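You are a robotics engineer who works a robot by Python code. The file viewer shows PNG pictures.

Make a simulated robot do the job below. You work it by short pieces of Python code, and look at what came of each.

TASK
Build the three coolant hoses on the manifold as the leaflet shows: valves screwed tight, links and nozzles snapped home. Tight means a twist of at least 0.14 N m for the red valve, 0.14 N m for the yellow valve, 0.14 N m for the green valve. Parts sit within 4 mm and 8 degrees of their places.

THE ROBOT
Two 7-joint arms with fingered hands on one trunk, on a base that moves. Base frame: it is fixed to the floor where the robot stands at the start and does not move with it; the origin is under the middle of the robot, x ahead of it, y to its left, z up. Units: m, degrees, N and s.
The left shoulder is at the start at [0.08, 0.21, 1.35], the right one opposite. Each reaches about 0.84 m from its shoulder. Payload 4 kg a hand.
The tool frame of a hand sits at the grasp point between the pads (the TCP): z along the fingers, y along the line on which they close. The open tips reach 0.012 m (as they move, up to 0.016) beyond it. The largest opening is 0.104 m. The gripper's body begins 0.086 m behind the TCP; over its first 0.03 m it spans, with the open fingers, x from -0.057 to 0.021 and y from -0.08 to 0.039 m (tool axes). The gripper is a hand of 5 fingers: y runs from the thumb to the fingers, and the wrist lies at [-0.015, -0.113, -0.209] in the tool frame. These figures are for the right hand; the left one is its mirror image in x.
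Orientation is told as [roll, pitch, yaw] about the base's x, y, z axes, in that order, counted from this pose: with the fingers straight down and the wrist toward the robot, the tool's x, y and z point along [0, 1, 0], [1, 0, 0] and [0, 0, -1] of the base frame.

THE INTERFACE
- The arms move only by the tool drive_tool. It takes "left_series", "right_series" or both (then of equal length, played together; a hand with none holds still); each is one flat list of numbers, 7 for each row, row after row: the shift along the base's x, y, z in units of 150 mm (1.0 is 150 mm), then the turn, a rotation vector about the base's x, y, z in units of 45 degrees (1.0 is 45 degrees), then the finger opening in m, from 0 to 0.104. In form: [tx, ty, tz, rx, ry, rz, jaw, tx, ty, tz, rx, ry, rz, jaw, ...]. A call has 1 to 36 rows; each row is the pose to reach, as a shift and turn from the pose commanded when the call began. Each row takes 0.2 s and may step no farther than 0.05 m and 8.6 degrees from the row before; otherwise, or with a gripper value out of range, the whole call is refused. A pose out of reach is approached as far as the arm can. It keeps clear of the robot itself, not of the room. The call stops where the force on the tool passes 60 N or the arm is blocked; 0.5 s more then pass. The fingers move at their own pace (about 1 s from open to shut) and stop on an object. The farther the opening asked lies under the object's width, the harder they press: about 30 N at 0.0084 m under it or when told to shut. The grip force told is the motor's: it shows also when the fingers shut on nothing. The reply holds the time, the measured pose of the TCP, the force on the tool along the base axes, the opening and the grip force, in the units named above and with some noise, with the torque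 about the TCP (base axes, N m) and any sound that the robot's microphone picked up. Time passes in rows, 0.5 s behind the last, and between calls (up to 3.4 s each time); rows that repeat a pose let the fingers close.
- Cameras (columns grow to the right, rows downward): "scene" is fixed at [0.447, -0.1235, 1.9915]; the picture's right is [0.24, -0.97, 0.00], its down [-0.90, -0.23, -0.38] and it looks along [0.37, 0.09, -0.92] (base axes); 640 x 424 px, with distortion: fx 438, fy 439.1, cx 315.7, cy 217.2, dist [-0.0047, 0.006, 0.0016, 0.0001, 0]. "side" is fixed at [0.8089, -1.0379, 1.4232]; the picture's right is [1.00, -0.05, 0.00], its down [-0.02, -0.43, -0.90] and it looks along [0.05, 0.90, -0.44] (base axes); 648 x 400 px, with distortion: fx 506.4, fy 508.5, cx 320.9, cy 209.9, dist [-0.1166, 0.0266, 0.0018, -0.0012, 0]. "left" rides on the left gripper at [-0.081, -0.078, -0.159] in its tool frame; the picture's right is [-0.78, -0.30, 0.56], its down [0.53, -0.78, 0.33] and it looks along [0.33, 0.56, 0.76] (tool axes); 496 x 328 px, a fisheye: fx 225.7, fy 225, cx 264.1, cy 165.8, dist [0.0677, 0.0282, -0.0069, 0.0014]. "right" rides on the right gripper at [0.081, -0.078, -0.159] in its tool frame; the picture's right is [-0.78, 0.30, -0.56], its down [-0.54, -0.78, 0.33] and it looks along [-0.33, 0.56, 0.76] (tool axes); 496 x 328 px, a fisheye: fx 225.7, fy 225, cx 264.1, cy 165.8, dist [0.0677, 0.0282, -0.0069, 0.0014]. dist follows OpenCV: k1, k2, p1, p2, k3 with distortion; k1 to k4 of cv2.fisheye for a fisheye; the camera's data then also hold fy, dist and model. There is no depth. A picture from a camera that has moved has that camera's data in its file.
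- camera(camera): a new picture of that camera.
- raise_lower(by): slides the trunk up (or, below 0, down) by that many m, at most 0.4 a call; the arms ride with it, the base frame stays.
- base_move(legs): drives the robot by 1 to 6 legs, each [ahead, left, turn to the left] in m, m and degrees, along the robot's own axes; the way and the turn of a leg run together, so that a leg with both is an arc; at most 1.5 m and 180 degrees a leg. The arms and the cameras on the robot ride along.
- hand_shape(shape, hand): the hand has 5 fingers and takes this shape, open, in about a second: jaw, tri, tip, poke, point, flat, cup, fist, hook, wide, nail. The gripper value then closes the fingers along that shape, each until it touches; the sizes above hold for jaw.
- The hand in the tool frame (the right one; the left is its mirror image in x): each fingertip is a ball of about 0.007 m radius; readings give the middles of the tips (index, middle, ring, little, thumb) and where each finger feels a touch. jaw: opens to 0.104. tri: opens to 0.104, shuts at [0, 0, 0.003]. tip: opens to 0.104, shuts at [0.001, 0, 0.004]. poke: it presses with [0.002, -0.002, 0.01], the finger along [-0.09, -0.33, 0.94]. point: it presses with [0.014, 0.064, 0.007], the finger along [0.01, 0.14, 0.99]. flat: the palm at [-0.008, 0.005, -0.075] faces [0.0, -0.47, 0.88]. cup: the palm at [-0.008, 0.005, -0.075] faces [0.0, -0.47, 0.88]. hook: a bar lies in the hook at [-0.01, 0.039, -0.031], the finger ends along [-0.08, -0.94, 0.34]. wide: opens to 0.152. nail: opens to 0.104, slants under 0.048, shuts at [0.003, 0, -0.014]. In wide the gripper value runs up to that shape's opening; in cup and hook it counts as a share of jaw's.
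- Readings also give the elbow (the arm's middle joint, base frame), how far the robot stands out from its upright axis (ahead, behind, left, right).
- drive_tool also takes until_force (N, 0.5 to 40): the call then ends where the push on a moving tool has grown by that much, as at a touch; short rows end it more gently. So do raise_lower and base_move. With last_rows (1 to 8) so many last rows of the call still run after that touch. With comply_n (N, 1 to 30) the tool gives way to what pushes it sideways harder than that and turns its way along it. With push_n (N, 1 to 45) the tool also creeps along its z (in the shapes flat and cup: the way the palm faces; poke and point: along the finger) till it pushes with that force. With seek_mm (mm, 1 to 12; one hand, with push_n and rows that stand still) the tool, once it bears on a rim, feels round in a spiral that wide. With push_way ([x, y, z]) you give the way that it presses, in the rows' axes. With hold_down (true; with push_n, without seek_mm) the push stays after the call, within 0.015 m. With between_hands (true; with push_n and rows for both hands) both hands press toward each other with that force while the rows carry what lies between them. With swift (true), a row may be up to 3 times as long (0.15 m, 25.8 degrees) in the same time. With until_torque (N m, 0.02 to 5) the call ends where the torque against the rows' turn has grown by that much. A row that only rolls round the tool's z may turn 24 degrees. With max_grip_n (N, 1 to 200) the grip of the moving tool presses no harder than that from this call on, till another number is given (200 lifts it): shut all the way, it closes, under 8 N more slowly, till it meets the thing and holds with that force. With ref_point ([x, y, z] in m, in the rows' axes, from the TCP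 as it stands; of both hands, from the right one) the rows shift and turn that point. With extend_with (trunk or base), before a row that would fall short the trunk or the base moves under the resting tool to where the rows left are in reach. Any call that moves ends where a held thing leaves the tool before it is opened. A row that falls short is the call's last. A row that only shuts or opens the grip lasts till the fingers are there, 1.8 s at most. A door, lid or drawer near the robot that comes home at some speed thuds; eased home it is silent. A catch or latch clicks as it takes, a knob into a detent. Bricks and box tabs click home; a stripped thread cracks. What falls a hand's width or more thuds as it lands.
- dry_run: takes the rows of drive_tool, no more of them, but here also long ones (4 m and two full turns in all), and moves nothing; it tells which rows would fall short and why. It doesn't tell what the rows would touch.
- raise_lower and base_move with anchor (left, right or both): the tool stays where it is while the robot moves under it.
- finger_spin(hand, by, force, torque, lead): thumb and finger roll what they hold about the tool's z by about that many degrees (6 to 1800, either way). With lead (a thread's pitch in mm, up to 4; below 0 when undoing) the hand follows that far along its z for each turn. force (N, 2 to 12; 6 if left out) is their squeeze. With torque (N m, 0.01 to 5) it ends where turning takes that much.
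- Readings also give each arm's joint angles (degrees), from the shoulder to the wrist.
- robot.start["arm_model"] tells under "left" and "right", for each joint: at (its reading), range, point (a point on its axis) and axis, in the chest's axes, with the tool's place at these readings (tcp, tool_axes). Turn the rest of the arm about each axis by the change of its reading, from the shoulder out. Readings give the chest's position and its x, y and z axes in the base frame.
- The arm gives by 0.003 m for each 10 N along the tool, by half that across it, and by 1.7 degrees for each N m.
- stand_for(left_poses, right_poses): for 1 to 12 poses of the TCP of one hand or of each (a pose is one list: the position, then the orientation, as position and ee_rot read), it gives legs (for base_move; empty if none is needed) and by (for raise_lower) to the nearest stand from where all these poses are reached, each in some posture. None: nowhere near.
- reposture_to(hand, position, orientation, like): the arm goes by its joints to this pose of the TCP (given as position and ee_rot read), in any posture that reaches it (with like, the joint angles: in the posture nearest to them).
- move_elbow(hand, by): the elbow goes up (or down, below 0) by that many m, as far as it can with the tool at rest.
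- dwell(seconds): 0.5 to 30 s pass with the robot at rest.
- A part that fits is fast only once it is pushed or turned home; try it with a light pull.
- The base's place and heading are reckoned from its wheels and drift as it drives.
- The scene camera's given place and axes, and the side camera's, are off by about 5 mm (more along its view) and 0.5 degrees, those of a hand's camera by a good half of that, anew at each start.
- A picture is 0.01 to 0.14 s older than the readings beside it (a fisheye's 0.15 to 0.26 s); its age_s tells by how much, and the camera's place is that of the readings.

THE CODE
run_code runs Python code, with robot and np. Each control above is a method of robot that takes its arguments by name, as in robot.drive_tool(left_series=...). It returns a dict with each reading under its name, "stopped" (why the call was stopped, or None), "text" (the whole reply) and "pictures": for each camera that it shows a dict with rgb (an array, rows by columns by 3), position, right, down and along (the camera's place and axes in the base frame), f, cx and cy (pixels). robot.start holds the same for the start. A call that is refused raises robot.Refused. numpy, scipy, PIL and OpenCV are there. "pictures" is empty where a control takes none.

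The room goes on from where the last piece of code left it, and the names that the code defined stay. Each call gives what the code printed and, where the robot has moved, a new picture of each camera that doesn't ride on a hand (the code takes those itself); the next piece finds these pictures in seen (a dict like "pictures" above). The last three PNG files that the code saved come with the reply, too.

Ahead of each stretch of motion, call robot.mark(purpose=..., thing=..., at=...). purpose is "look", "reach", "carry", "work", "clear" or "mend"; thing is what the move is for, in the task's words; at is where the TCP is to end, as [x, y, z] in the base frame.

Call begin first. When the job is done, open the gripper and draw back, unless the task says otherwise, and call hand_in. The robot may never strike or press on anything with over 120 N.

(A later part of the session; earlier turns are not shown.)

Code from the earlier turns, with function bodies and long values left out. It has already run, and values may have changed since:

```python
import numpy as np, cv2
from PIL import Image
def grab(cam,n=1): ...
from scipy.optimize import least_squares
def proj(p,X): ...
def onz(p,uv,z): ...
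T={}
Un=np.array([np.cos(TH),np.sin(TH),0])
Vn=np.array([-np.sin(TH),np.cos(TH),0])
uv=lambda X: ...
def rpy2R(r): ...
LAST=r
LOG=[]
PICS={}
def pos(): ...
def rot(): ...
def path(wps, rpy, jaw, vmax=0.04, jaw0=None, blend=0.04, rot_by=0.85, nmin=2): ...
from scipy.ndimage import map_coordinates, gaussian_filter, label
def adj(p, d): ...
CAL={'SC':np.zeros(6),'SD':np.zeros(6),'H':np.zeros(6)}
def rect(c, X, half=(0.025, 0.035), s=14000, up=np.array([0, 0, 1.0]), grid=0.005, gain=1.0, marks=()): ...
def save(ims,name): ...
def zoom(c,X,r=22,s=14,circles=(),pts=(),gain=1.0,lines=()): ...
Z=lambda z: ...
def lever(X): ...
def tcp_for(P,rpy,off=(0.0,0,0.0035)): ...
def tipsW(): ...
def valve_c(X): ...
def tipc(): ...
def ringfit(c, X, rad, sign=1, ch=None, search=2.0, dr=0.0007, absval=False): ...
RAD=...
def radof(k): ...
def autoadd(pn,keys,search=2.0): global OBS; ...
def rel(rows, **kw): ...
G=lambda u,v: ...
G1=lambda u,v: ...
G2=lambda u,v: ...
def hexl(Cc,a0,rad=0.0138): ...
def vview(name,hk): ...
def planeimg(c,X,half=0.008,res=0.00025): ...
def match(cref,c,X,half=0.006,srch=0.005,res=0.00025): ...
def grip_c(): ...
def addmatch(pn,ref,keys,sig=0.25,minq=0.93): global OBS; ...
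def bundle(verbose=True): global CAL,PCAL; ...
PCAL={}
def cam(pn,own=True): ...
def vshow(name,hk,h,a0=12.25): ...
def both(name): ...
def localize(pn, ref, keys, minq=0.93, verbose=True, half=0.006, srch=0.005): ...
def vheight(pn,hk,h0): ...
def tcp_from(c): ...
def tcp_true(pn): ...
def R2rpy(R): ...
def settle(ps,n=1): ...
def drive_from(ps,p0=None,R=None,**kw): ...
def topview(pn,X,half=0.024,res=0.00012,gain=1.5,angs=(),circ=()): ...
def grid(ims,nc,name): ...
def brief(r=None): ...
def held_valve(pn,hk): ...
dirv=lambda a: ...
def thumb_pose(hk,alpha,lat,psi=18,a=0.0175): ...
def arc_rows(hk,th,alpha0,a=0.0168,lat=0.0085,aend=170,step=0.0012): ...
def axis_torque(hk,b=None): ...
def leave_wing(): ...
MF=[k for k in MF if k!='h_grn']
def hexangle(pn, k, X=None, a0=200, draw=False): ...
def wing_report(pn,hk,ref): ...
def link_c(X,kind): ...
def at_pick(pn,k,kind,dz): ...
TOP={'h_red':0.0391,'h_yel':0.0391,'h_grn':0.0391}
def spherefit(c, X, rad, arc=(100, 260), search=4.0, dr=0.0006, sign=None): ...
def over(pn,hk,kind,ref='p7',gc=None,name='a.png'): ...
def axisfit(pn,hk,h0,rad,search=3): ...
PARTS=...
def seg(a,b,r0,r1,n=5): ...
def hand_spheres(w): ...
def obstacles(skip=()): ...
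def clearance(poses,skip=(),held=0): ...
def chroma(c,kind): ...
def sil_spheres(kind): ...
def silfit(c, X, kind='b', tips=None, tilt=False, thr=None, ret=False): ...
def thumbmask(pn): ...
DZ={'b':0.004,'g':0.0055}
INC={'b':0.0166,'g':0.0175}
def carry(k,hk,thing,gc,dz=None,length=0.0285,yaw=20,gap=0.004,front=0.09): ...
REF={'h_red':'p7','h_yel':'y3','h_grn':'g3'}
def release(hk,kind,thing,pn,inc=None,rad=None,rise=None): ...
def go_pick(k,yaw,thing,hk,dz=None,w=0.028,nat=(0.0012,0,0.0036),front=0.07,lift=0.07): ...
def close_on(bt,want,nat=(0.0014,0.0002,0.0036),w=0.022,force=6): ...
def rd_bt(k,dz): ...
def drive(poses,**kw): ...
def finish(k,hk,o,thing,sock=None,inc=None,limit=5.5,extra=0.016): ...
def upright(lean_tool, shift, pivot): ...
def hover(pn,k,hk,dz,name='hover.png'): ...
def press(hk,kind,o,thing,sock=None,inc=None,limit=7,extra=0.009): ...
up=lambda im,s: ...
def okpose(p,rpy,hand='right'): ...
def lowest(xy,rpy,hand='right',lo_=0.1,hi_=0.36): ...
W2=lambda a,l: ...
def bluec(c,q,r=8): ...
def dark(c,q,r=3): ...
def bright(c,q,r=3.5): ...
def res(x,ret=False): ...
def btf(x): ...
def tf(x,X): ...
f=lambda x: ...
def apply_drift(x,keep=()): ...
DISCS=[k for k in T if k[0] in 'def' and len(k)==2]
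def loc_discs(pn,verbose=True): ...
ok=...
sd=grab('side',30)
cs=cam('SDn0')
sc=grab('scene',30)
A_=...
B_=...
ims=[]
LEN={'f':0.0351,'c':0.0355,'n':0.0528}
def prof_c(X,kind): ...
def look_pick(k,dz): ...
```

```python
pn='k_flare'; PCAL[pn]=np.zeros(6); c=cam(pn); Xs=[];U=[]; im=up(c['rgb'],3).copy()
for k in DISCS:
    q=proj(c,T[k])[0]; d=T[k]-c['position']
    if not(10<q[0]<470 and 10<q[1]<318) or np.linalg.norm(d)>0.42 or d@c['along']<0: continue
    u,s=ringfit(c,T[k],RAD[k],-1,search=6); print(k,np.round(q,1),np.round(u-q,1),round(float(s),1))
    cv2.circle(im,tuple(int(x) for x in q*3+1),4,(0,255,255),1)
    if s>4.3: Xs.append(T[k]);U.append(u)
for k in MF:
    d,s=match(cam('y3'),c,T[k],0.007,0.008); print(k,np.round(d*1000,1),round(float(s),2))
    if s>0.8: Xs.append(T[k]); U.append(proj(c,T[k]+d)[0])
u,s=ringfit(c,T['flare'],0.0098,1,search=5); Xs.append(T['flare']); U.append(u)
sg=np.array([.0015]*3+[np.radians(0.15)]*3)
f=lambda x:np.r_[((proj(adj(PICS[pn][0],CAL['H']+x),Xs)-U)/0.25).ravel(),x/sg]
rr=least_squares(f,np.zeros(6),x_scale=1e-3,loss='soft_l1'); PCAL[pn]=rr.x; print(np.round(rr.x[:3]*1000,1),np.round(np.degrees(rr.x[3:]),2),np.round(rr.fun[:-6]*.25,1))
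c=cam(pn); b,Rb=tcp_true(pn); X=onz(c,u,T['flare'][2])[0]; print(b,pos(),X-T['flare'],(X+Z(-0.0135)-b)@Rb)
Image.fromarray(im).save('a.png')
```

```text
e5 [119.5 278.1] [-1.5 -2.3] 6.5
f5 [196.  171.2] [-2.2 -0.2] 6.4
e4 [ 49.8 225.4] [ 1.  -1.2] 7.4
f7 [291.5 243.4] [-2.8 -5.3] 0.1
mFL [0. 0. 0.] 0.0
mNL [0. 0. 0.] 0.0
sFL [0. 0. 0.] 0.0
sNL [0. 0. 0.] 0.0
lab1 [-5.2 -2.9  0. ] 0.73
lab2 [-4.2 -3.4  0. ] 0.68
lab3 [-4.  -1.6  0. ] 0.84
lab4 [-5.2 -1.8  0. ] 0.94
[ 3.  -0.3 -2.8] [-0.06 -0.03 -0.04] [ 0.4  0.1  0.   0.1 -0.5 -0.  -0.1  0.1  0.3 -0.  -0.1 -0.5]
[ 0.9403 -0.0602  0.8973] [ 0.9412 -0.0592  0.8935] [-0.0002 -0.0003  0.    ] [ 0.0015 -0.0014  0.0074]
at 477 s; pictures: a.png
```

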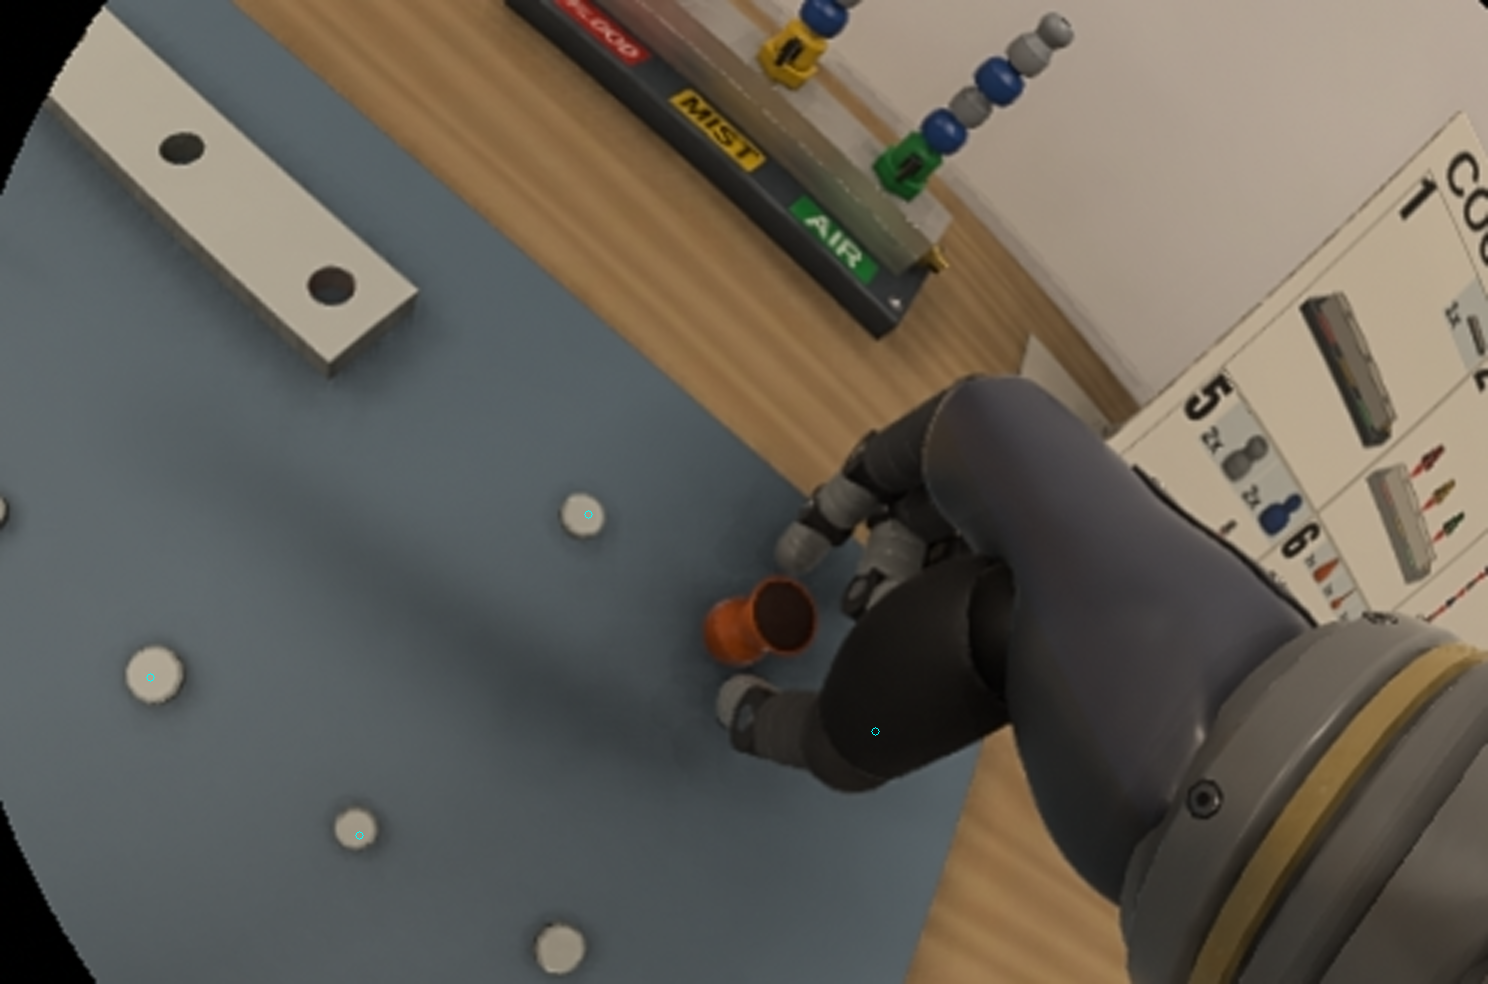

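```python
old=PICS['k_flare'][0]; new=grab('right',6); print(old['age_s'],new['age_s'],old['position'],new['position'])
cN=adj(new,CAL['H']); cO=adj(old,CAL['H'])
for k in ('e5','f5','e4'):
    print(k,ringfit(cO,T[k],RAD[k],-1,search=6)[0],ringfit(cN,T[k],RAD[k],-1,search=6)[0])
sd=grab('side',16); cs=adj(sd,CAL['SD'])
save([zoom(cs,T['flare']+Z(-0.008),r=20,s=18,circles=prof_c(T['flare'],'f')+tipc(),gain=1.7),zoom(cam('SDk_b_R2'),T['b_R2']+Z(-0.004),r=20,s=18,gain=1.7,circles=[(PICS['k_b_R2'][1]['pos']+rpy2R(PICS['k_b_R2'][1]['rot'])@PICS['k_b_R2'][1]['tips'][i],-r_,(0,255,0)) for i,r_ in ((0,.007),(4,.0085))])],'a.png')
print(LAST['text'][:900])
```

```text
0.181 0.181 [ 0.8388 -0.0109  1.054 ] [ 0.8388 -0.0109  1.054 ]
e5 [117.9746 275.7874] [117.9746 275.7874]
f5 [193.8039 171.0457] [193.8039 171.0457]
e4 [ 50.8066 224.1903] [ 50.8066 224.1903]
time: 477.3
left_position: [0.5034, 0.5351, 1.1304]
left_ee_rot: [0.0, 0.1, 36.9]
left_force: [-0.1, -0.1, -0.1]
left_moment: [0.0, -0.01, 0.05]
left_grip_width: 0.1036
left_grasp_force: 0.1
left_shape: jaw
left_fingertips: [[-0.0064, 0.0571, 0.0028], [0.0109, 0.0586, 0.0039], [0.0276, 0.0602, -0.0006], [0.043, 0.0573, -0.0187], [-0.0005, -0.0596, 0.0023]]
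left_joint angles: [30.3, 22.4, -14.8, 131.0, 16.0, -115.3, -3.0]
left_elbow: [0.311, 0.394, 1.0639]
right_position: [0.9412, -0.0592, 0.8935]
right_ee_rot: [0.2, -0.1, 20.1]
right_force: [-0.4, -0.3, 0.0]
right_moment: [-0.02, 0.0, -0.03]
right_grip_width: 0.0354
right_grasp_force: 0.1
right_shape: tip
right_fingertips: [[-0.0001, 0.0249, 0.0044], [-0.0094, -0.0032, -0.0466], [-0.0253, -0.0068, -0.055], [-0.0366, -0.0086, -0.0628], [0.0005, -0.026, 0.0037]]
right_joint angles: [60.7, 8.6, -9.5, 87.9, 23.5, -66.0, -38.0]
right_elbow: [
at 477 s; pictures: a.png
```

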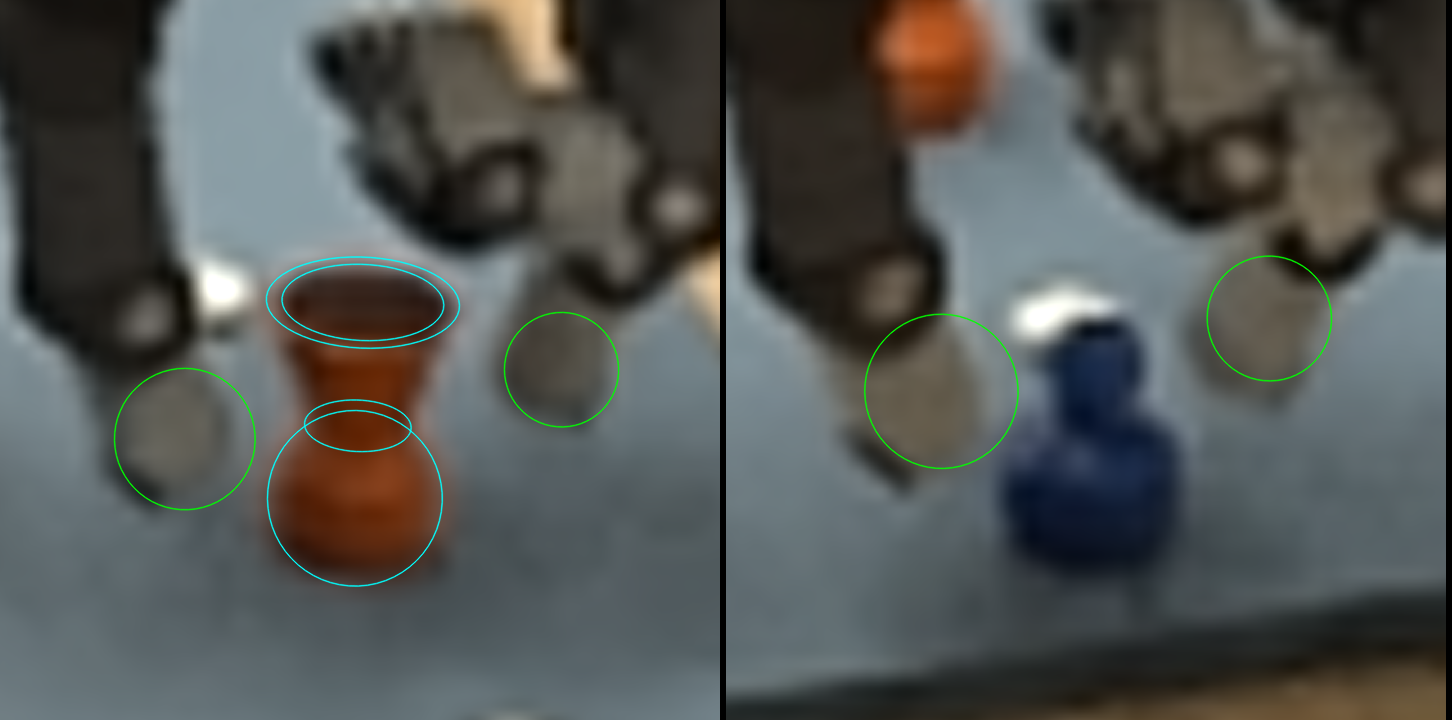

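```python
r=rel([((0,0,0),0.0)],max_grip_n=7); brief()
both('c_flare'); c=cam('c_flare'); X=T['flare']
save([zoom(c,X+Z(-0.013),r=40,s=7,circles=prof_c(X,'f')+tipc(),gain=1.7),zoom(cam('SDc_flare'),X+Z(-0.013),r=20,s=14,circles=prof_c(X,'f')+tipc(),gain=1.6)],'pick.png')
```

```text
479.0 [0.9417, -0.0589, 0.8935] [0.1, -0.2, 20.1] F [1.5, 0.6, 0.9] [0.44, 0.15, 0.19] M [0.01, -0.02, -0.01] w 0.0115 g 7.3 
   tips [[0.001, 0.0085, 0.0042], [-0.0078, -0.004, -0.0515], [-0.0001, -0.0141, 0.002]] 
   touch [[0.0005, 0.0044, 0.0039], None, None, None, [0.0013, -0.0099, 0.0011]] None []
at 479 s; pictures: scene, side, pick.png
```

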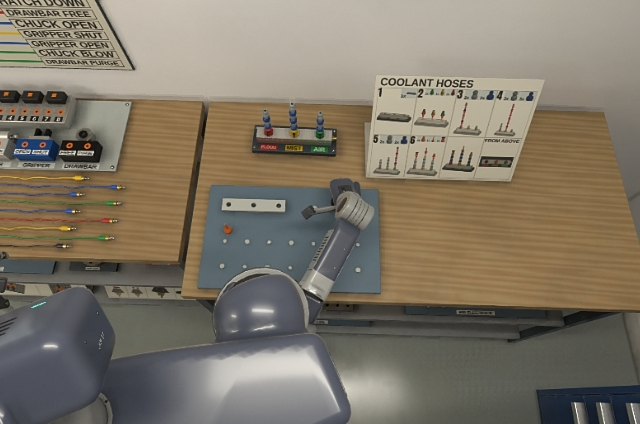

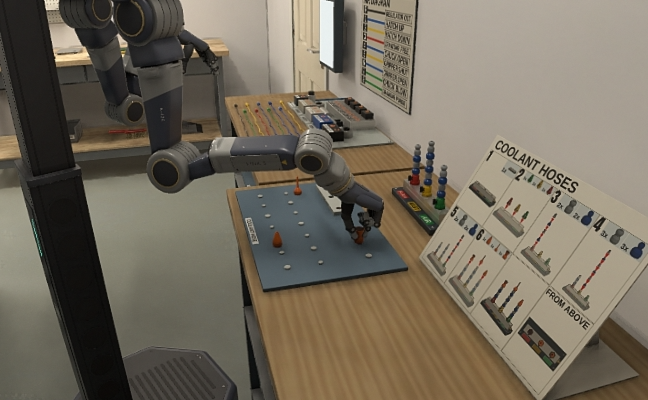

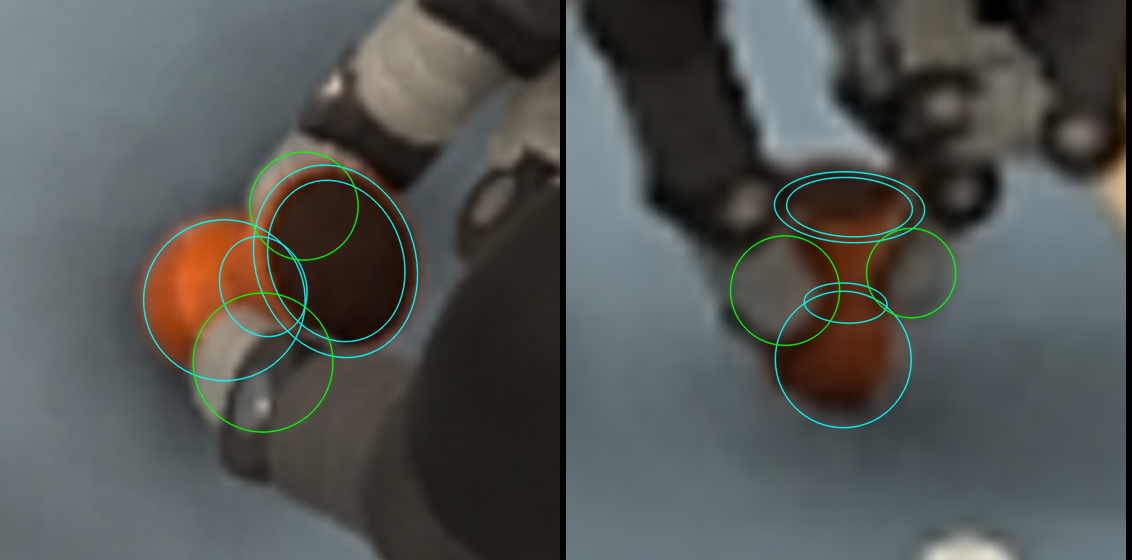

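```python
PROF={'f':[(0,0.0117),(0.0015,0.0117),(0.017,0.0063),(0.0235,0.0101),(0.0271,0.0107),(0.031,0.0100),(0.0351,0.0080)],
      'c':[(0,0.0042),(0.0245,0.0103),(0.0275,0.0107),(0.0315,0.0100),(0.0355,0.0080)],
      'n':[(0,0.0018),(0.01,0.0023),(0.032,0.0029),(0.041,0.0100),(0.0448,0.0107),(0.049,0.0100),(0.0528,0.0080)]}
def noz_mask(c,top,ax,kind,q,R_,s):
    e1=np.cross(ax,[1.,0,0]); e1/=np.linalg.norm(e1); e2=np.cross(ax,e1); t=np.linspace(0,2*np.pi,40,endpoint=False)
    rings=[(proj(c,top+ax*d+rad*(np.outer(np.cos(t),e1)+np.outer(np.sin(t),e2)))-q+R_)*s for d,rad in PROF[kind]]
    m=np.zeros((2*R_*s+1,2*R_*s+1),np.uint8)
    for a,b_ in zip(rings[:-1],rings[1:]):
        cv2.fillConvexPoly(m,np.round(cv2.convexHull(np.vstack([a,b_]).astype(np.float32))[:,0]*16).astype(np.int32),255,cv2.LINE_AA,4)
    return m,rings
def noz_view(pn,top,ax,kind,vt,name='hover.png'):
    ims=[]
    for c,R_,s,gn in ((cam(pn),40,8,1.6),(cam('SD'+pn),20,16,1.4)):
        mid=top+ax*(LEN[kind]*0.7); im=zoom(c,mid,r=R_,s=s,circles=[(vt+Z(-0.0055),-0.008,(0,255,0))] if vt is not None else [],gain=gn); q=proj(c,mid)[0]
        m,rings=noz_mask(c,top,ax,kind,q,R_,s); ct,_=cv2.findContours((m>127).astype(np.uint8),cv2.RETR_EXTERNAL,cv2.CHAIN_APPROX_NONE)
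        cv2.drawContours(im,ct,-1,(0,255,255),1); cv2.polylines(im,[np.round(rings[0]*16).astype(np.int32)],True,(0,255,255),1,cv2.LINE_AA,4); ims.append(im)
    save(ims,name)
def noz_fit(pn,top0,kind,lean0=(0,0)):
    # place and lean of a held nozzle from its orange outline in the hand and side pictures; grey (finger) pixels count for nothing
    D=[]
    for c,R_,s,bl in ((cam(pn),40,4,0.7),(cam('SD'+pn),20,8,0.8)):
        q=proj(c,top0+Z(-LEN[kind]*0.6))[0]; g=np.arange(-R_*s,R_*s+1)/s; UU,VV=np.meshgrid(g+q[0],g+q[1])
        rgb=np.stack([map_coordinates(c['rgbf'][...,i],[VV,UU],order=1,mode='nearest') for i in range(3)],-1); sm=rgb.sum(2)+20
        o=(rgb[...,0]-rgb[...,1])/sm; obs=np.clip((o-0.10)/0.09,0,1)
        fing=(o<0.085)&(sm<330); w=1-np.clip(gaussian_filter(fing.astype(float),s*0.9)*2.5,0,1)*(obs<0.6)
        D.append((c,q,R_,s,bl,obs,w))
    def pose(x):
        ax=np.array([x[3],x[4],-1.]); ax/=np.linalg.norm(ax); return top0+x[:3],ax
    def f(x):
        top,ax=pose(x); out=[]
        for c,q,R_,s,bl,obs,w in D:
            m=gaussian_filter(noz_mask(c,top,ax,kind,q,R_,s)[0]/255.,s*bl); out.append(((m-obs)*w)[::s//2,::s//2].ravel())
        return np.concatenate(out+[x[:3]/0.002,(x[3:]-lean0)/0.1])
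    def jac(x):
        st=np.array([.0004]*3+[.015]*2); return np.array([(f(x+np.eye(5)[i]*st[i])-f(x-np.eye(5)[i]*st[i]))/(2*st[i]) for i in range(5)]).T
    rr=least_squares(f,np.r_[0,0,0,lean0],jac=jac,x_scale=[1e-3]*3+[.04]*2,max_nfev=20)
    return pose(rr.x)
def hover(pn,k,hk,dz,name='hover.png'):
    global NZ
    kind=PARTS[k]
    both(pn); localize(pn,REF[hk],MF,minq=0.8)
    b,Rb=tcp_true(pn); tc=grip_c(); assert len(tc)==2
    top0=b+Rb@np.array([tc.mean(0)[0]+0.0007,tc.mean(0)[1]+0.0003,0.004])+Z(dz); vt=T[hk]+Z(TOP[hk])
    top,ax=noz_fit(pn,top0,kind); NZ=(top,ax,vt)
    print('top - ball top: touch',np.round((top0-vt)*1000,1),'fit',np.round((top-vt)*1000,1),'mouth',np.round((top+ax*LEN[kind]-vt)*1000,1),'lean deg',np.round(np.degrees(ax[:2]),1),'true-read',np.round((b-pos())*1000,1))
    noz_view(pn,top,ax,kind,vt,name)
    return top-vt
GRIP=7
o=carry('flare','h_red','flare nozzle for the red hose',grip_c().mean(0),dz=0.0165,length=LEN['f'],gap=0.006); print(o,LAST['right_joint angles'])
```

```text
rows 14 clearance (0.0157, 'h_red', 10) (0.0444, 'h_yel', 1)
landed [-0.6 -0.1 -0.1] [0.1, 0.3, 19.8] [0.9, 0.5, 0.7] None None grip 7.1 [[0.0004, 0.0041, 0.0028], [0.0009, -0.0097, 0.002]]
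loc o_flare 8 [ 1.3  0.3 -2.8] [-0.06  0.03 -0.04] rms px 0.1
top - ball top: touch [-3.3 -2.3 42.8] fit [-4.4 -1.7 43.5] mouth [-5.4 -2.2  8.4] lean deg [-1.7 -0.8] true-read [-2.  -1.   1.7]
[-0.0044 -0.0017  0.0435] [27.6, 52.8, -19.5, 55.1, 12.3, -69.0, 6.2]
at 482 s; pictures: scene, side, hover.png
```

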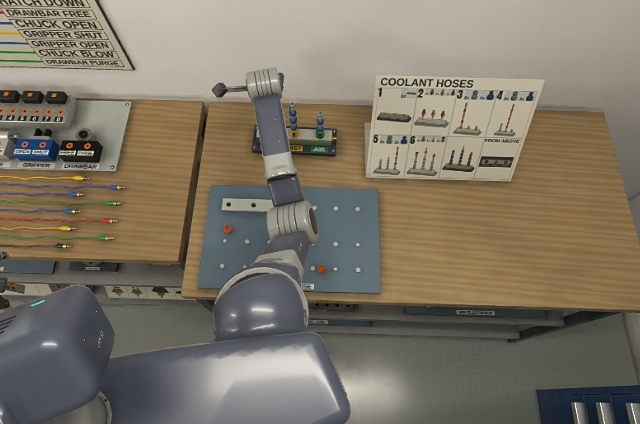

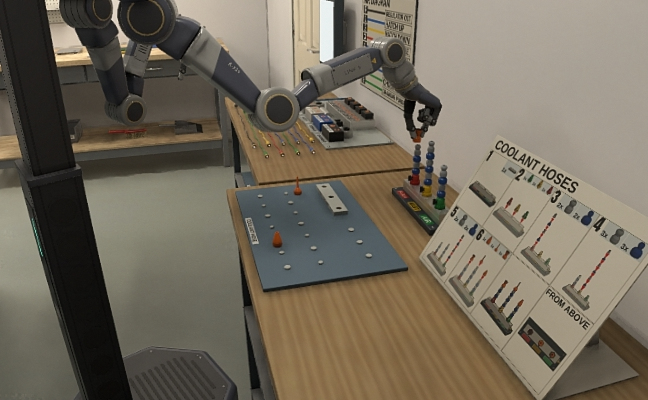

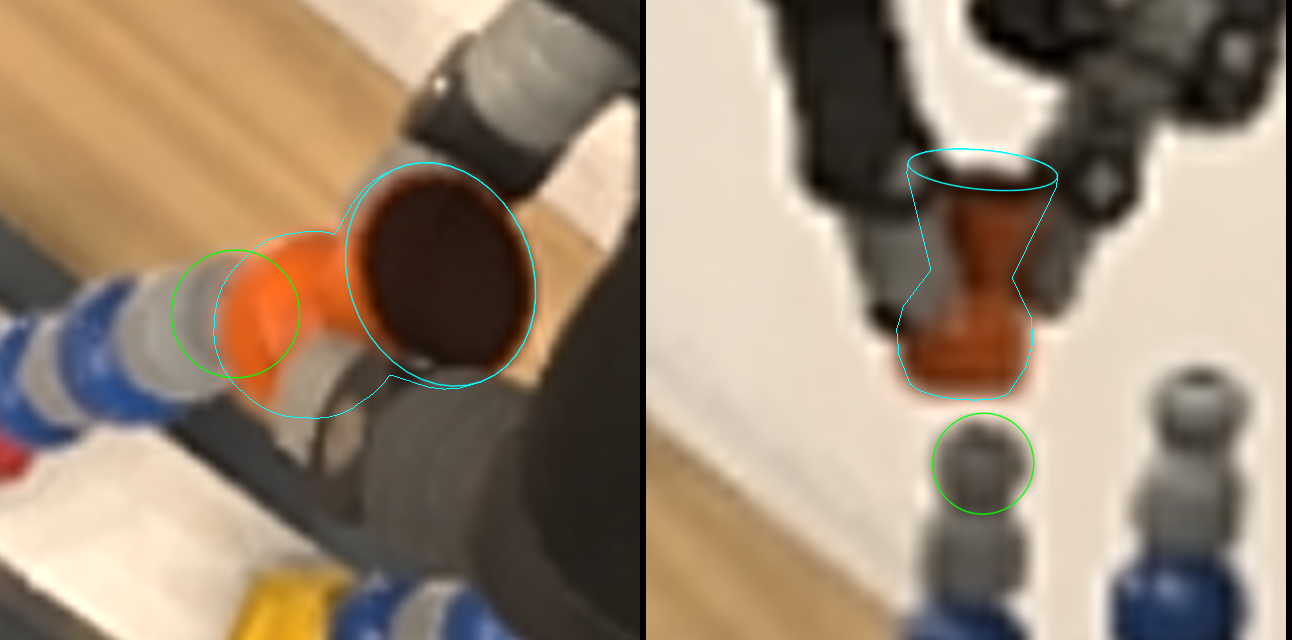

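```python
def release(hk,kind,thing,pn,inc=None,rad=None,rise=None):
    TOP[hk]+=INC[kind] if inc is None else inc
    rise=(0.907+TOP[hk]+0.019-pos()[2]) if rise is None else rise
    w={'f':0.038,'c':0.032,'n':0.026}[kind]
    robot.mark(purpose="clear",thing=thing,at=[float(x) for x in pos()+Z(rise)])
    r=rel([(Z(0.0003),w),(Z(0.002),w),(Z(rise*0.35),w),(Z(rise*0.75),w),(Z(rise),w)])
    print('released',pos(),LAST['right_force'],r.get('heard'),LAST.get('right_touch'))
    both(pn); localize(pn,REF[hk],MF,minq=0.8)
    top0=T[hk]+Z(TOP[hk]); top,ax=noz_fit(pn,top0,kind); print('top - expected',np.round((top-top0)*1000,1),'lean',np.round(np.degrees(ax[:2]),1))
    noz_view(pn,top0,np.array([0,0,-1.]),kind,None,'done.png')
ok=finish('flare','h_red',np.array([-0.0042,-0.0017,0.0425]),'flare nozzle on the red hose',sock=np.array([-0.0050,-0.0020])); print(ok,TOP,PARTS)
```

```text
moved [  5.3   1.5 -19.1] expected -19.5 F [0.5, 0.7, 1.4] heard snap | stopped in row 10  of 12 grip 7.1 [[0.0019, 0.0042, 0.0052], [0.0011, -0.0098, 0.0013]]
released [1.1139 0.1849 1.0551] [-1.1, -0.8, 0.1] None None
loc r_flare 8 [-0.1  0.9 -0.7] [-0.12 -0.02  0.09] rms px 0.15
top - expected [ 0.4 -0.4  0.7] lean [-1. -0.]
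True {'h_red': 0.13, 'h_yel': 0.1408, 'h_grn': 0.10690000000000001} {'cone': 'c', 'needle': 'n'}
at 487 s; pictures: scene, side, done.png
```

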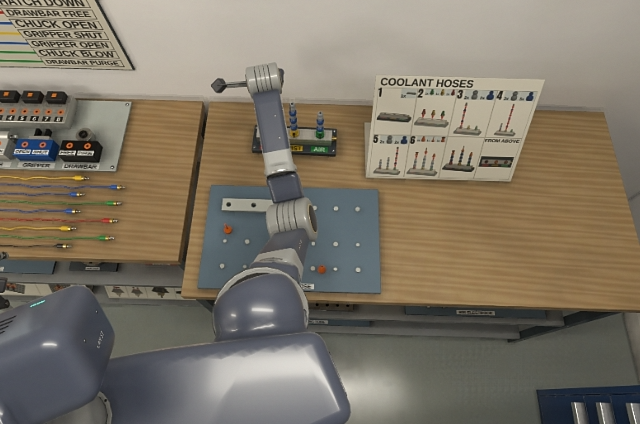

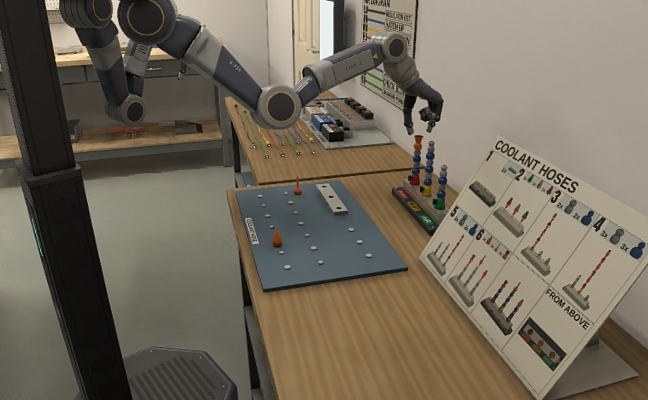

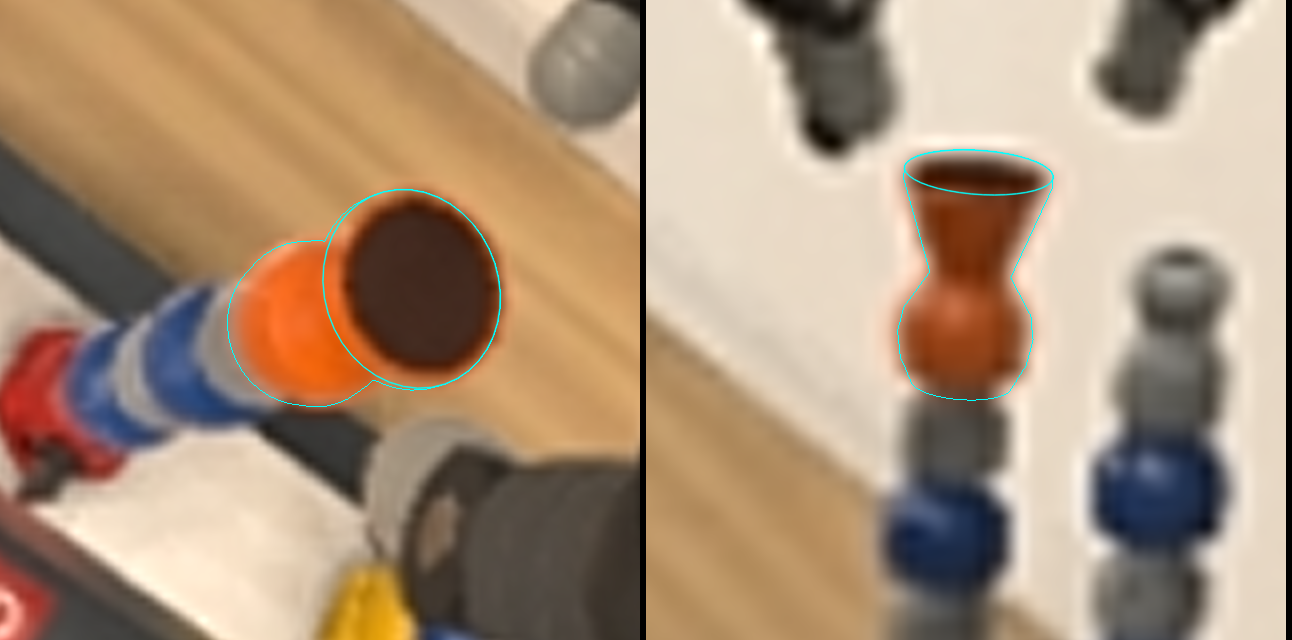

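```python
print([(l['time'],l['right_ee_rot'],l['right_joint angles']) for l in LOG if l['time'] in (293.9,322.7,268.2)])
def settle(ps,n=2): return ps+[ps[-1]]*n
g=tcp_for(T['needle']+Z(-0.026),[0,0,35],(0.001,-0.001,0.0035))
_ps=path([np.r_[pos()[:2],1.067]-Un*0.004,np.r_[pos()[:2],1.063]-Un*0.07,np.r_[g[:2],0.896+0.09],g],[0,0,35],0.024,vmax=0.045,blend=0.04,rot_by=0.8); print(clearance(_ps),[np.round(p[0]-g,3).tolist() for p in _ps[-5:]])
bt=go_pick('needle',35,'needle nozzle for the yellow hose','h_red',w=0.024,nat=(0.001,-0.001,0.0035),lift=0.09); print(LAST['right_joint angles'])
```

```text
[(268.2, [0.2, -0.3, 19.9], [5.2, 13.6, -1.1, 82.7, -8.4, -59.9, 14.6]), (293.9, [-0.1, 0.3, 20.3], [-12.6, -8.2, -13.8, 104.2, -27.6, -69.5, 45.7]), (322.7, [0.1, -0.2, -2.8], [-11.0, -7.9, -8.3, 103.9, -33.2, -76.6, 60.8])]
(0.0009, 'needle', 12) [[0.022, -0.004, 0.092], [0.001, -0.0, 0.058], [0.0, 0.0, 0.026], [0.0, 0.0, 0.006], [0.0, 0.0, 0.0]]
rows 13 clearance (0.0129, 'h_red', 0)
landed [ 1.7  1.5 -0. ] [-0.1, 0.1, 35.1] [-0.1, -0.5, 0.3] None None [0.4822, -0.0466, 1.0537]
discs [('d1', 6.0), ('e2', 5.7), ('e3', 6.2), ('e1', 5.8)] [-1.5  0.7 -2.2] [ 0.   -0.11 -0.02] rms px 0.12
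fit 3.0 shift [-0.3  0.3  0. ] grip point in tool [ 0.0003 -0.0005  0.0032] by map [-0.0001 -0.0004  0.0032] by readings [ 0.0008 -0.0032  0.0035]
[26.0, -5.7, -27.3, 101.7, -4.6, -59.7, 3.1]
at 491 s; pictures: scene, side, pick.png
```

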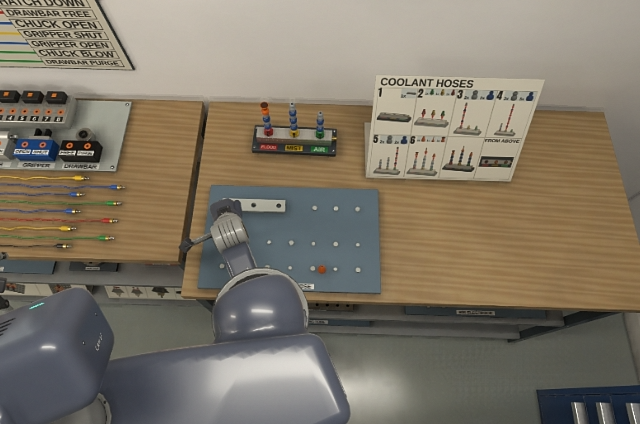

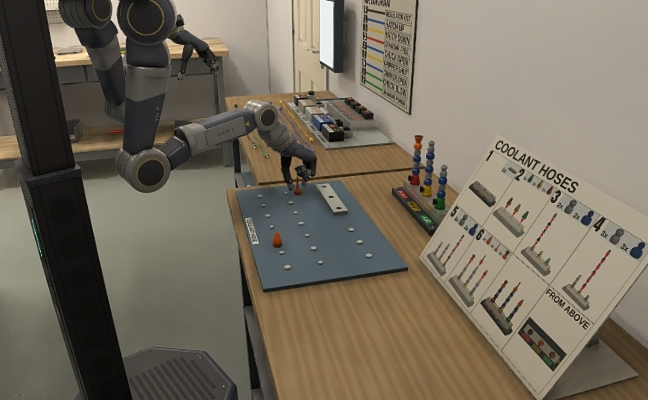

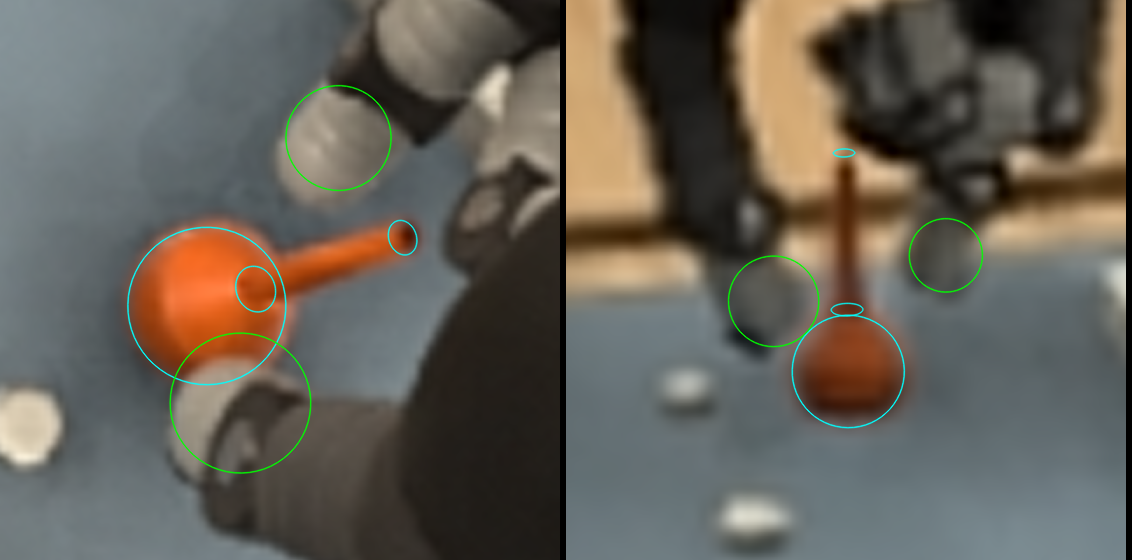

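```python
d=rot()@(np.array([0.0002,-0.0005,0.0032])-np.array([0.0013,-0.0009,0.0032]))
r=rel([(d,0.016),(d,0.0)],max_grip_n=6); brief()
both('c_needle'); loc_discs('c_needle'); X=T['needle']
top,ax=noz_fit('c_needle',X,'n'); print(np.round((top-X)*1000,1),np.degrees(ax[:2]))
noz_view('c_needle',top,ax,'n',None,'pick.png')
```

```text
492.6 [0.8039, 0.211, 0.899] [-0.1, 0.1, 35.1] F [-0.1, 0.8, 0.3] None M [0.0, 0.02, -0.05] w 0.0 g 5.6 
   tips [[0.0008, 0.0063, 0.0048], [-0.0087, -0.0035, -0.0529], [0.0003, -0.0084, 0.0032]] 
   touch [[0.0023, 0.0018, 0.0046], None, None, None, [0.0025, -0.0035, 0.0036]] None []
discs [('d1', 6.1), ('e2', 5.8), ('e3', 6.2), ('e1', 6.3)] [ 0.   1.5 -1.8] [-0.04 -0.01 -0.04] rms px 0.2
[0.7 0.3 0.8] [-3.5708 -0.3082]
at 493 s; pictures: scene, side, pick.png
```

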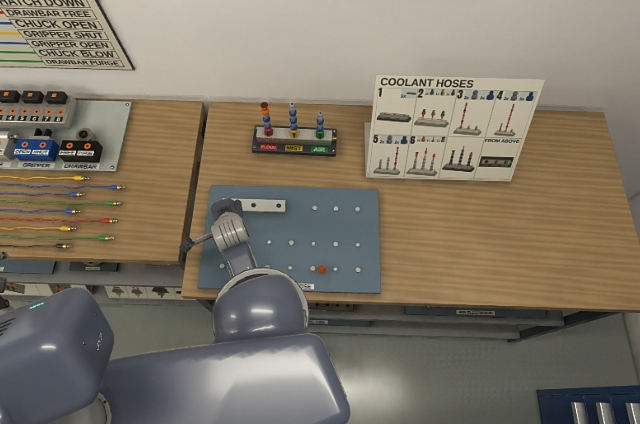

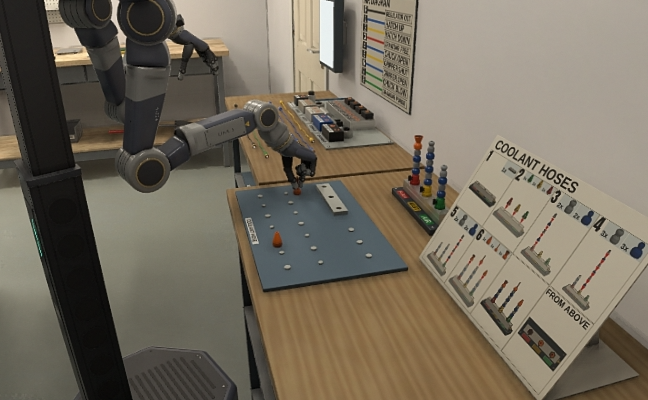

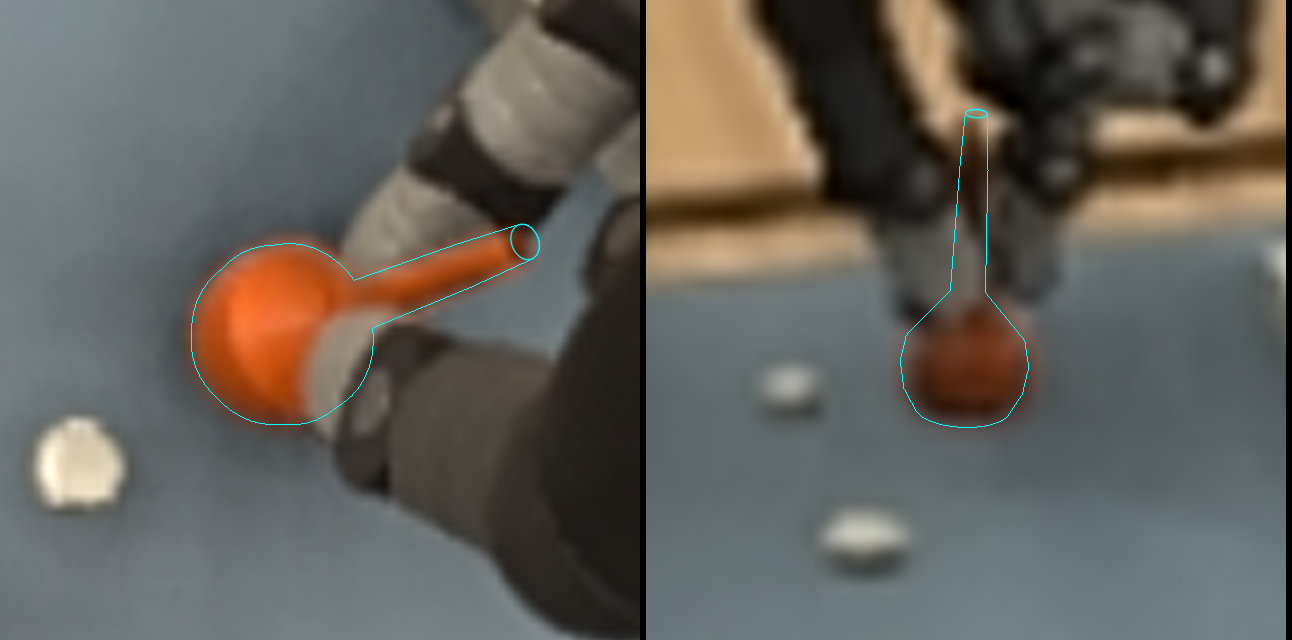

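```python
b,Rb=tcp_true('c_needle'); print('stem in tool',(top+ax*0.0265-b)@Rb,b,pos())
for pn,k in (('o_b_drop','b'),('o_b_R1','b'),('o_g3','g'),('o_g7','g')): print(pn,PICS[pn][1]['tips'][[0,4]].tolist())
c=cam('c_needle')
def tz(pn,r=22,s=16):
    c=cam(pn); b,Rb=tcp_true(pn); t=PICS[pn][1]['tips']
    return zoom(c,b+Rb@np.array([0.001,-0.001,0.003]),r=r,s=s,gain=1.9,pts=[b+Rb@t[0],b+Rb@t[4]],lines=[np.array([b+Rb@[x,-0.001,-0.025],b+Rb@[x,-0.001,0.02]]) for x in (0.0005,)])
save([tz('c_needle'),tz('drop0')],'a.png')
print([ (l['time'],l['right_fingertips'][0],l['right_fingertips'][4]) for l in LOG if l['time']>200 and l['right_grip_width']<0.003])
```

```text
stem in tool [ 0.0029 -0.0012  0.0028] [0.8024 0.2094 0.8983] [0.8039 0.211  0.899 ]
o_b_drop [[0.0015, 0.01, 0.004], [-0.0001, -0.0111, 0.0033]]
o_b_R1 [[0.0012, 0.0111, 0.004], [-0.0004, -0.011, 0.0021]]
o_g3 [[0.0014, 0.0111, 0.0042], [0.0, -0.0147, 0.0034]]
o_g7 [[0.0016, 0.0125, 0.0042], [-0.0004, -0.0132, 0.0025]]
[(374.6, [0.0007, 0.0053, 0.0045], [-0.0004, -0.0069, 0.0029]), (375.7, [0.0016, 0.0041, 0.004], [-0.0007, -0.0054, 0.003]), (380.3, [0.0016, 0.0041, 0.004], [-0.0007, -0.0054, 0.003]), (385.9, [0.0016, 0.0041, 0.004], [-0.0007, -0.0054, 0.003]), (492.6, [0.0008, 0.0063, 0.0048], [0.0003, -0.0084, 0.0032])]
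at 493 s; pictures: a.png
```

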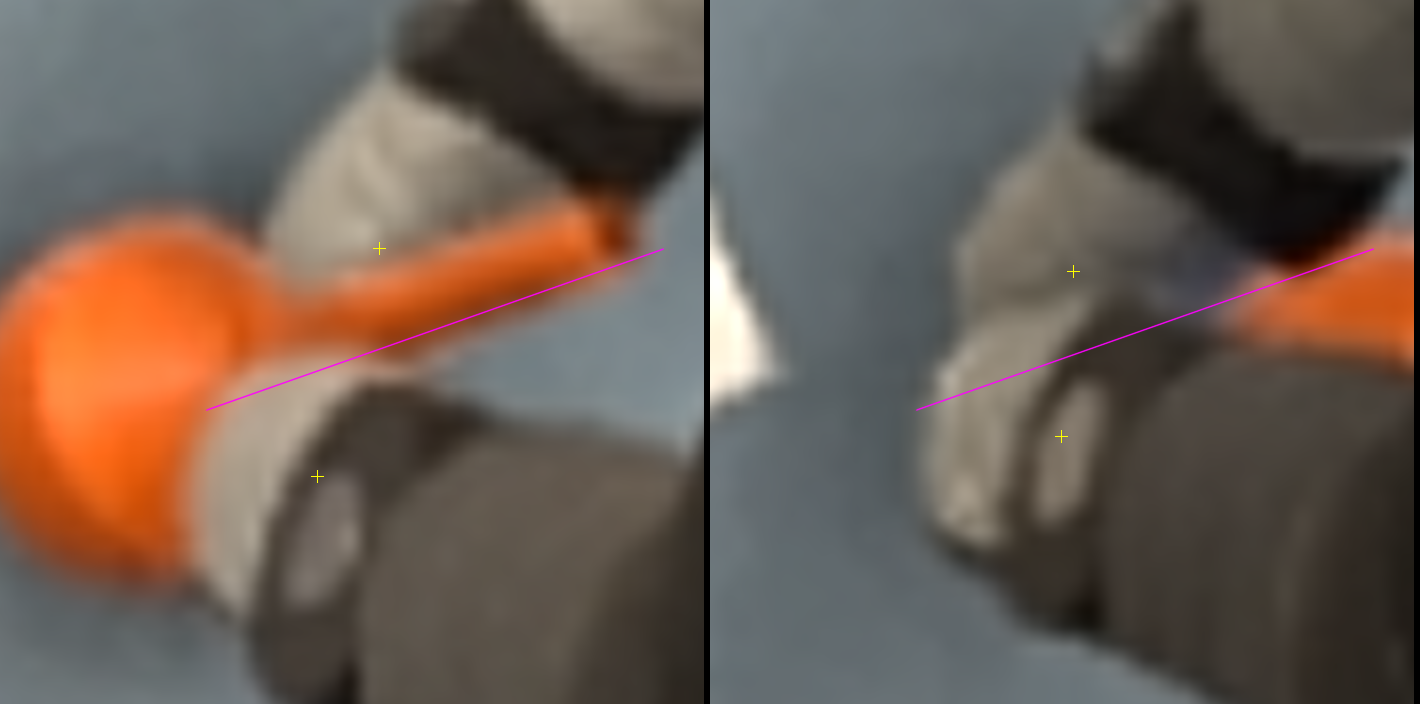

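```python
d=rot()@np.array([0.0016,0.0,0.0])
r=rel([((0,0,0),0.014),(d,0.014),(d,0.014)]); brief()
bt=look_pick('needle',0.026)
top,ax=noz_fit('k_needle',T['needle'],'n'); b,Rb=tcp_true('k_needle'); print('stem in tool',(top+ax*0.0265-b)@Rb,np.degrees(ax[:2]),np.round((top-T['needle'])*1000,1))
```

```text
494.1 [0.8033, 0.2122, 0.8976] [-0.1, 0.1, 35.1] F [-0.5, 0.8, -0.1] None M [-0.01, 0.03, 0.02] w 0.014 g 0.0 
   tips [[0.001, 0.014, 0.0035], [-0.0094, -0.0041, -0.047], [0.0003, -0.0158, 0.0028]] 
   touch None None []
discs [('d1', 6.4), ('e2', 6.0), ('e3', 6.3), ('e1', 6.6)] [ 0.3  1.1 -0.9] [-0.08  0.02  0.06] rms px 0.16
fit 3.1 shift [-2.5 -0.1  0. ] grip point in tool [ 0.0033 -0.0031  0.0026] by map [ 0.002  -0.001   0.0026] by readings [ 0.0005 -0.0028  0.0025]
stem in tool [ 0.0029 -0.0025  0.0024] [-1.9535  0.5109] [-0.8 -0.3  0.6]
at 494 s; pictures: scene, side, pick.png
```

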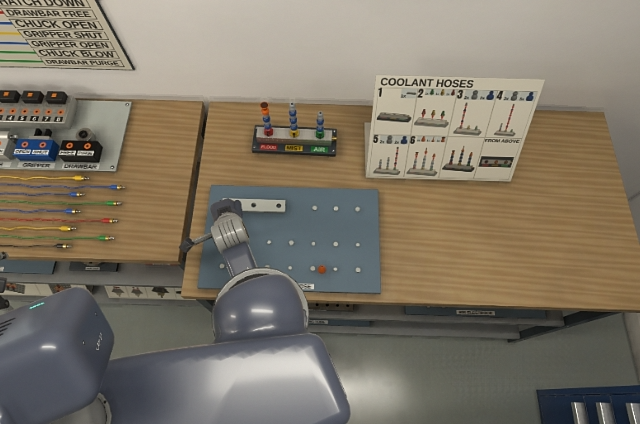

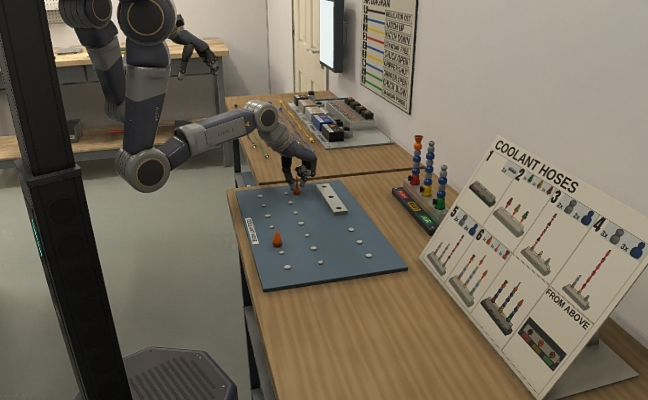

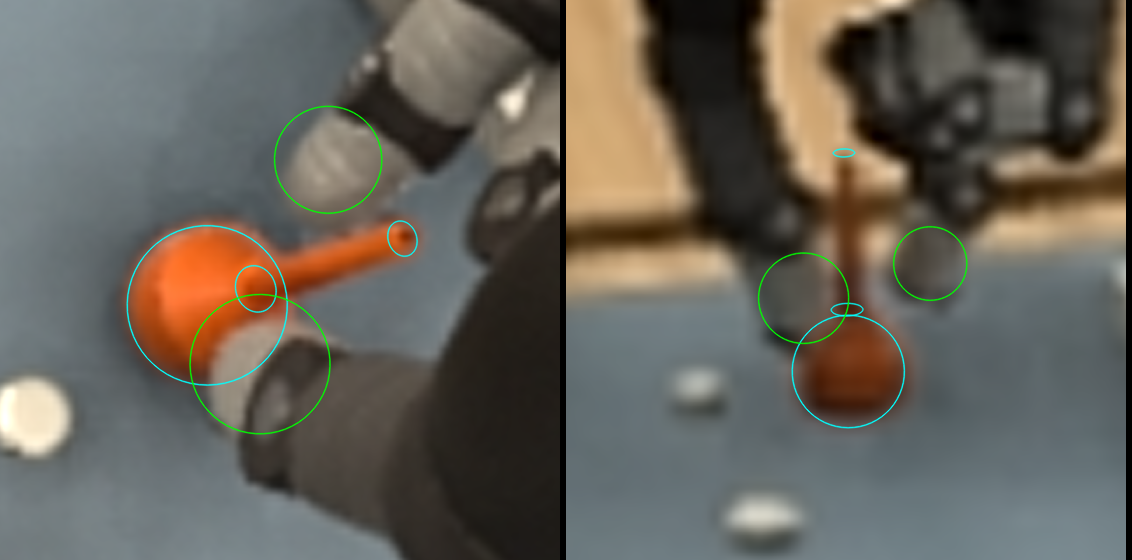

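```python
T['needle']=T['needle']+[-0.0021,-0.0001,0]
d=rot()@np.array([0.0022,-0.0017,-0.0005])
r=rel([(d,0.014),(d,0.014)]); brief()
bt=look_pick('needle',0.026)
top,ax=noz_fit('k_needle',T['needle'],'n'); b,Rb=tcp_true('k_needle'); print('stem in tool',(top+ax*0.0265-b)@Rb,np.degrees(ax[:2]),np.round((top-T['needle'])*1000,1))
```

```text
494.8 [0.8006, 0.2123, 0.8991] [-0.1, 0.1, 35.1] F [0.4, -0.1, 0.1] None M [0.03, -0.03, 0.01] w 0.014 g 0.0 
   tips [[0.001, 0.014, 0.0035], [-0.0094, -0.0041, -0.047], [0.0003, -0.0158, 0.0028]] 
   touch None None []
discs [('d1', 6.1), ('e2', 5.8), ('e3', 6.2), ('e1', 6.2)] [-0.6  1.3 -0.6] [-0.06 -0.03  0.02] rms px 0.13
fit 2.9 shift [-0.2 -0.2  0. ] grip point in tool [ 0.0003 -0.0004  0.0033] by map [ 0.0004 -0.0001  0.0033] by readings [-0.     -0.0024  0.004 ]
stem in tool [ 0.0003 -0.0002  0.0033] [-0.0808  0.2631] [ 0.  -0.2  0.6]
at 495 s; pictures: scene, side, pick.png
```

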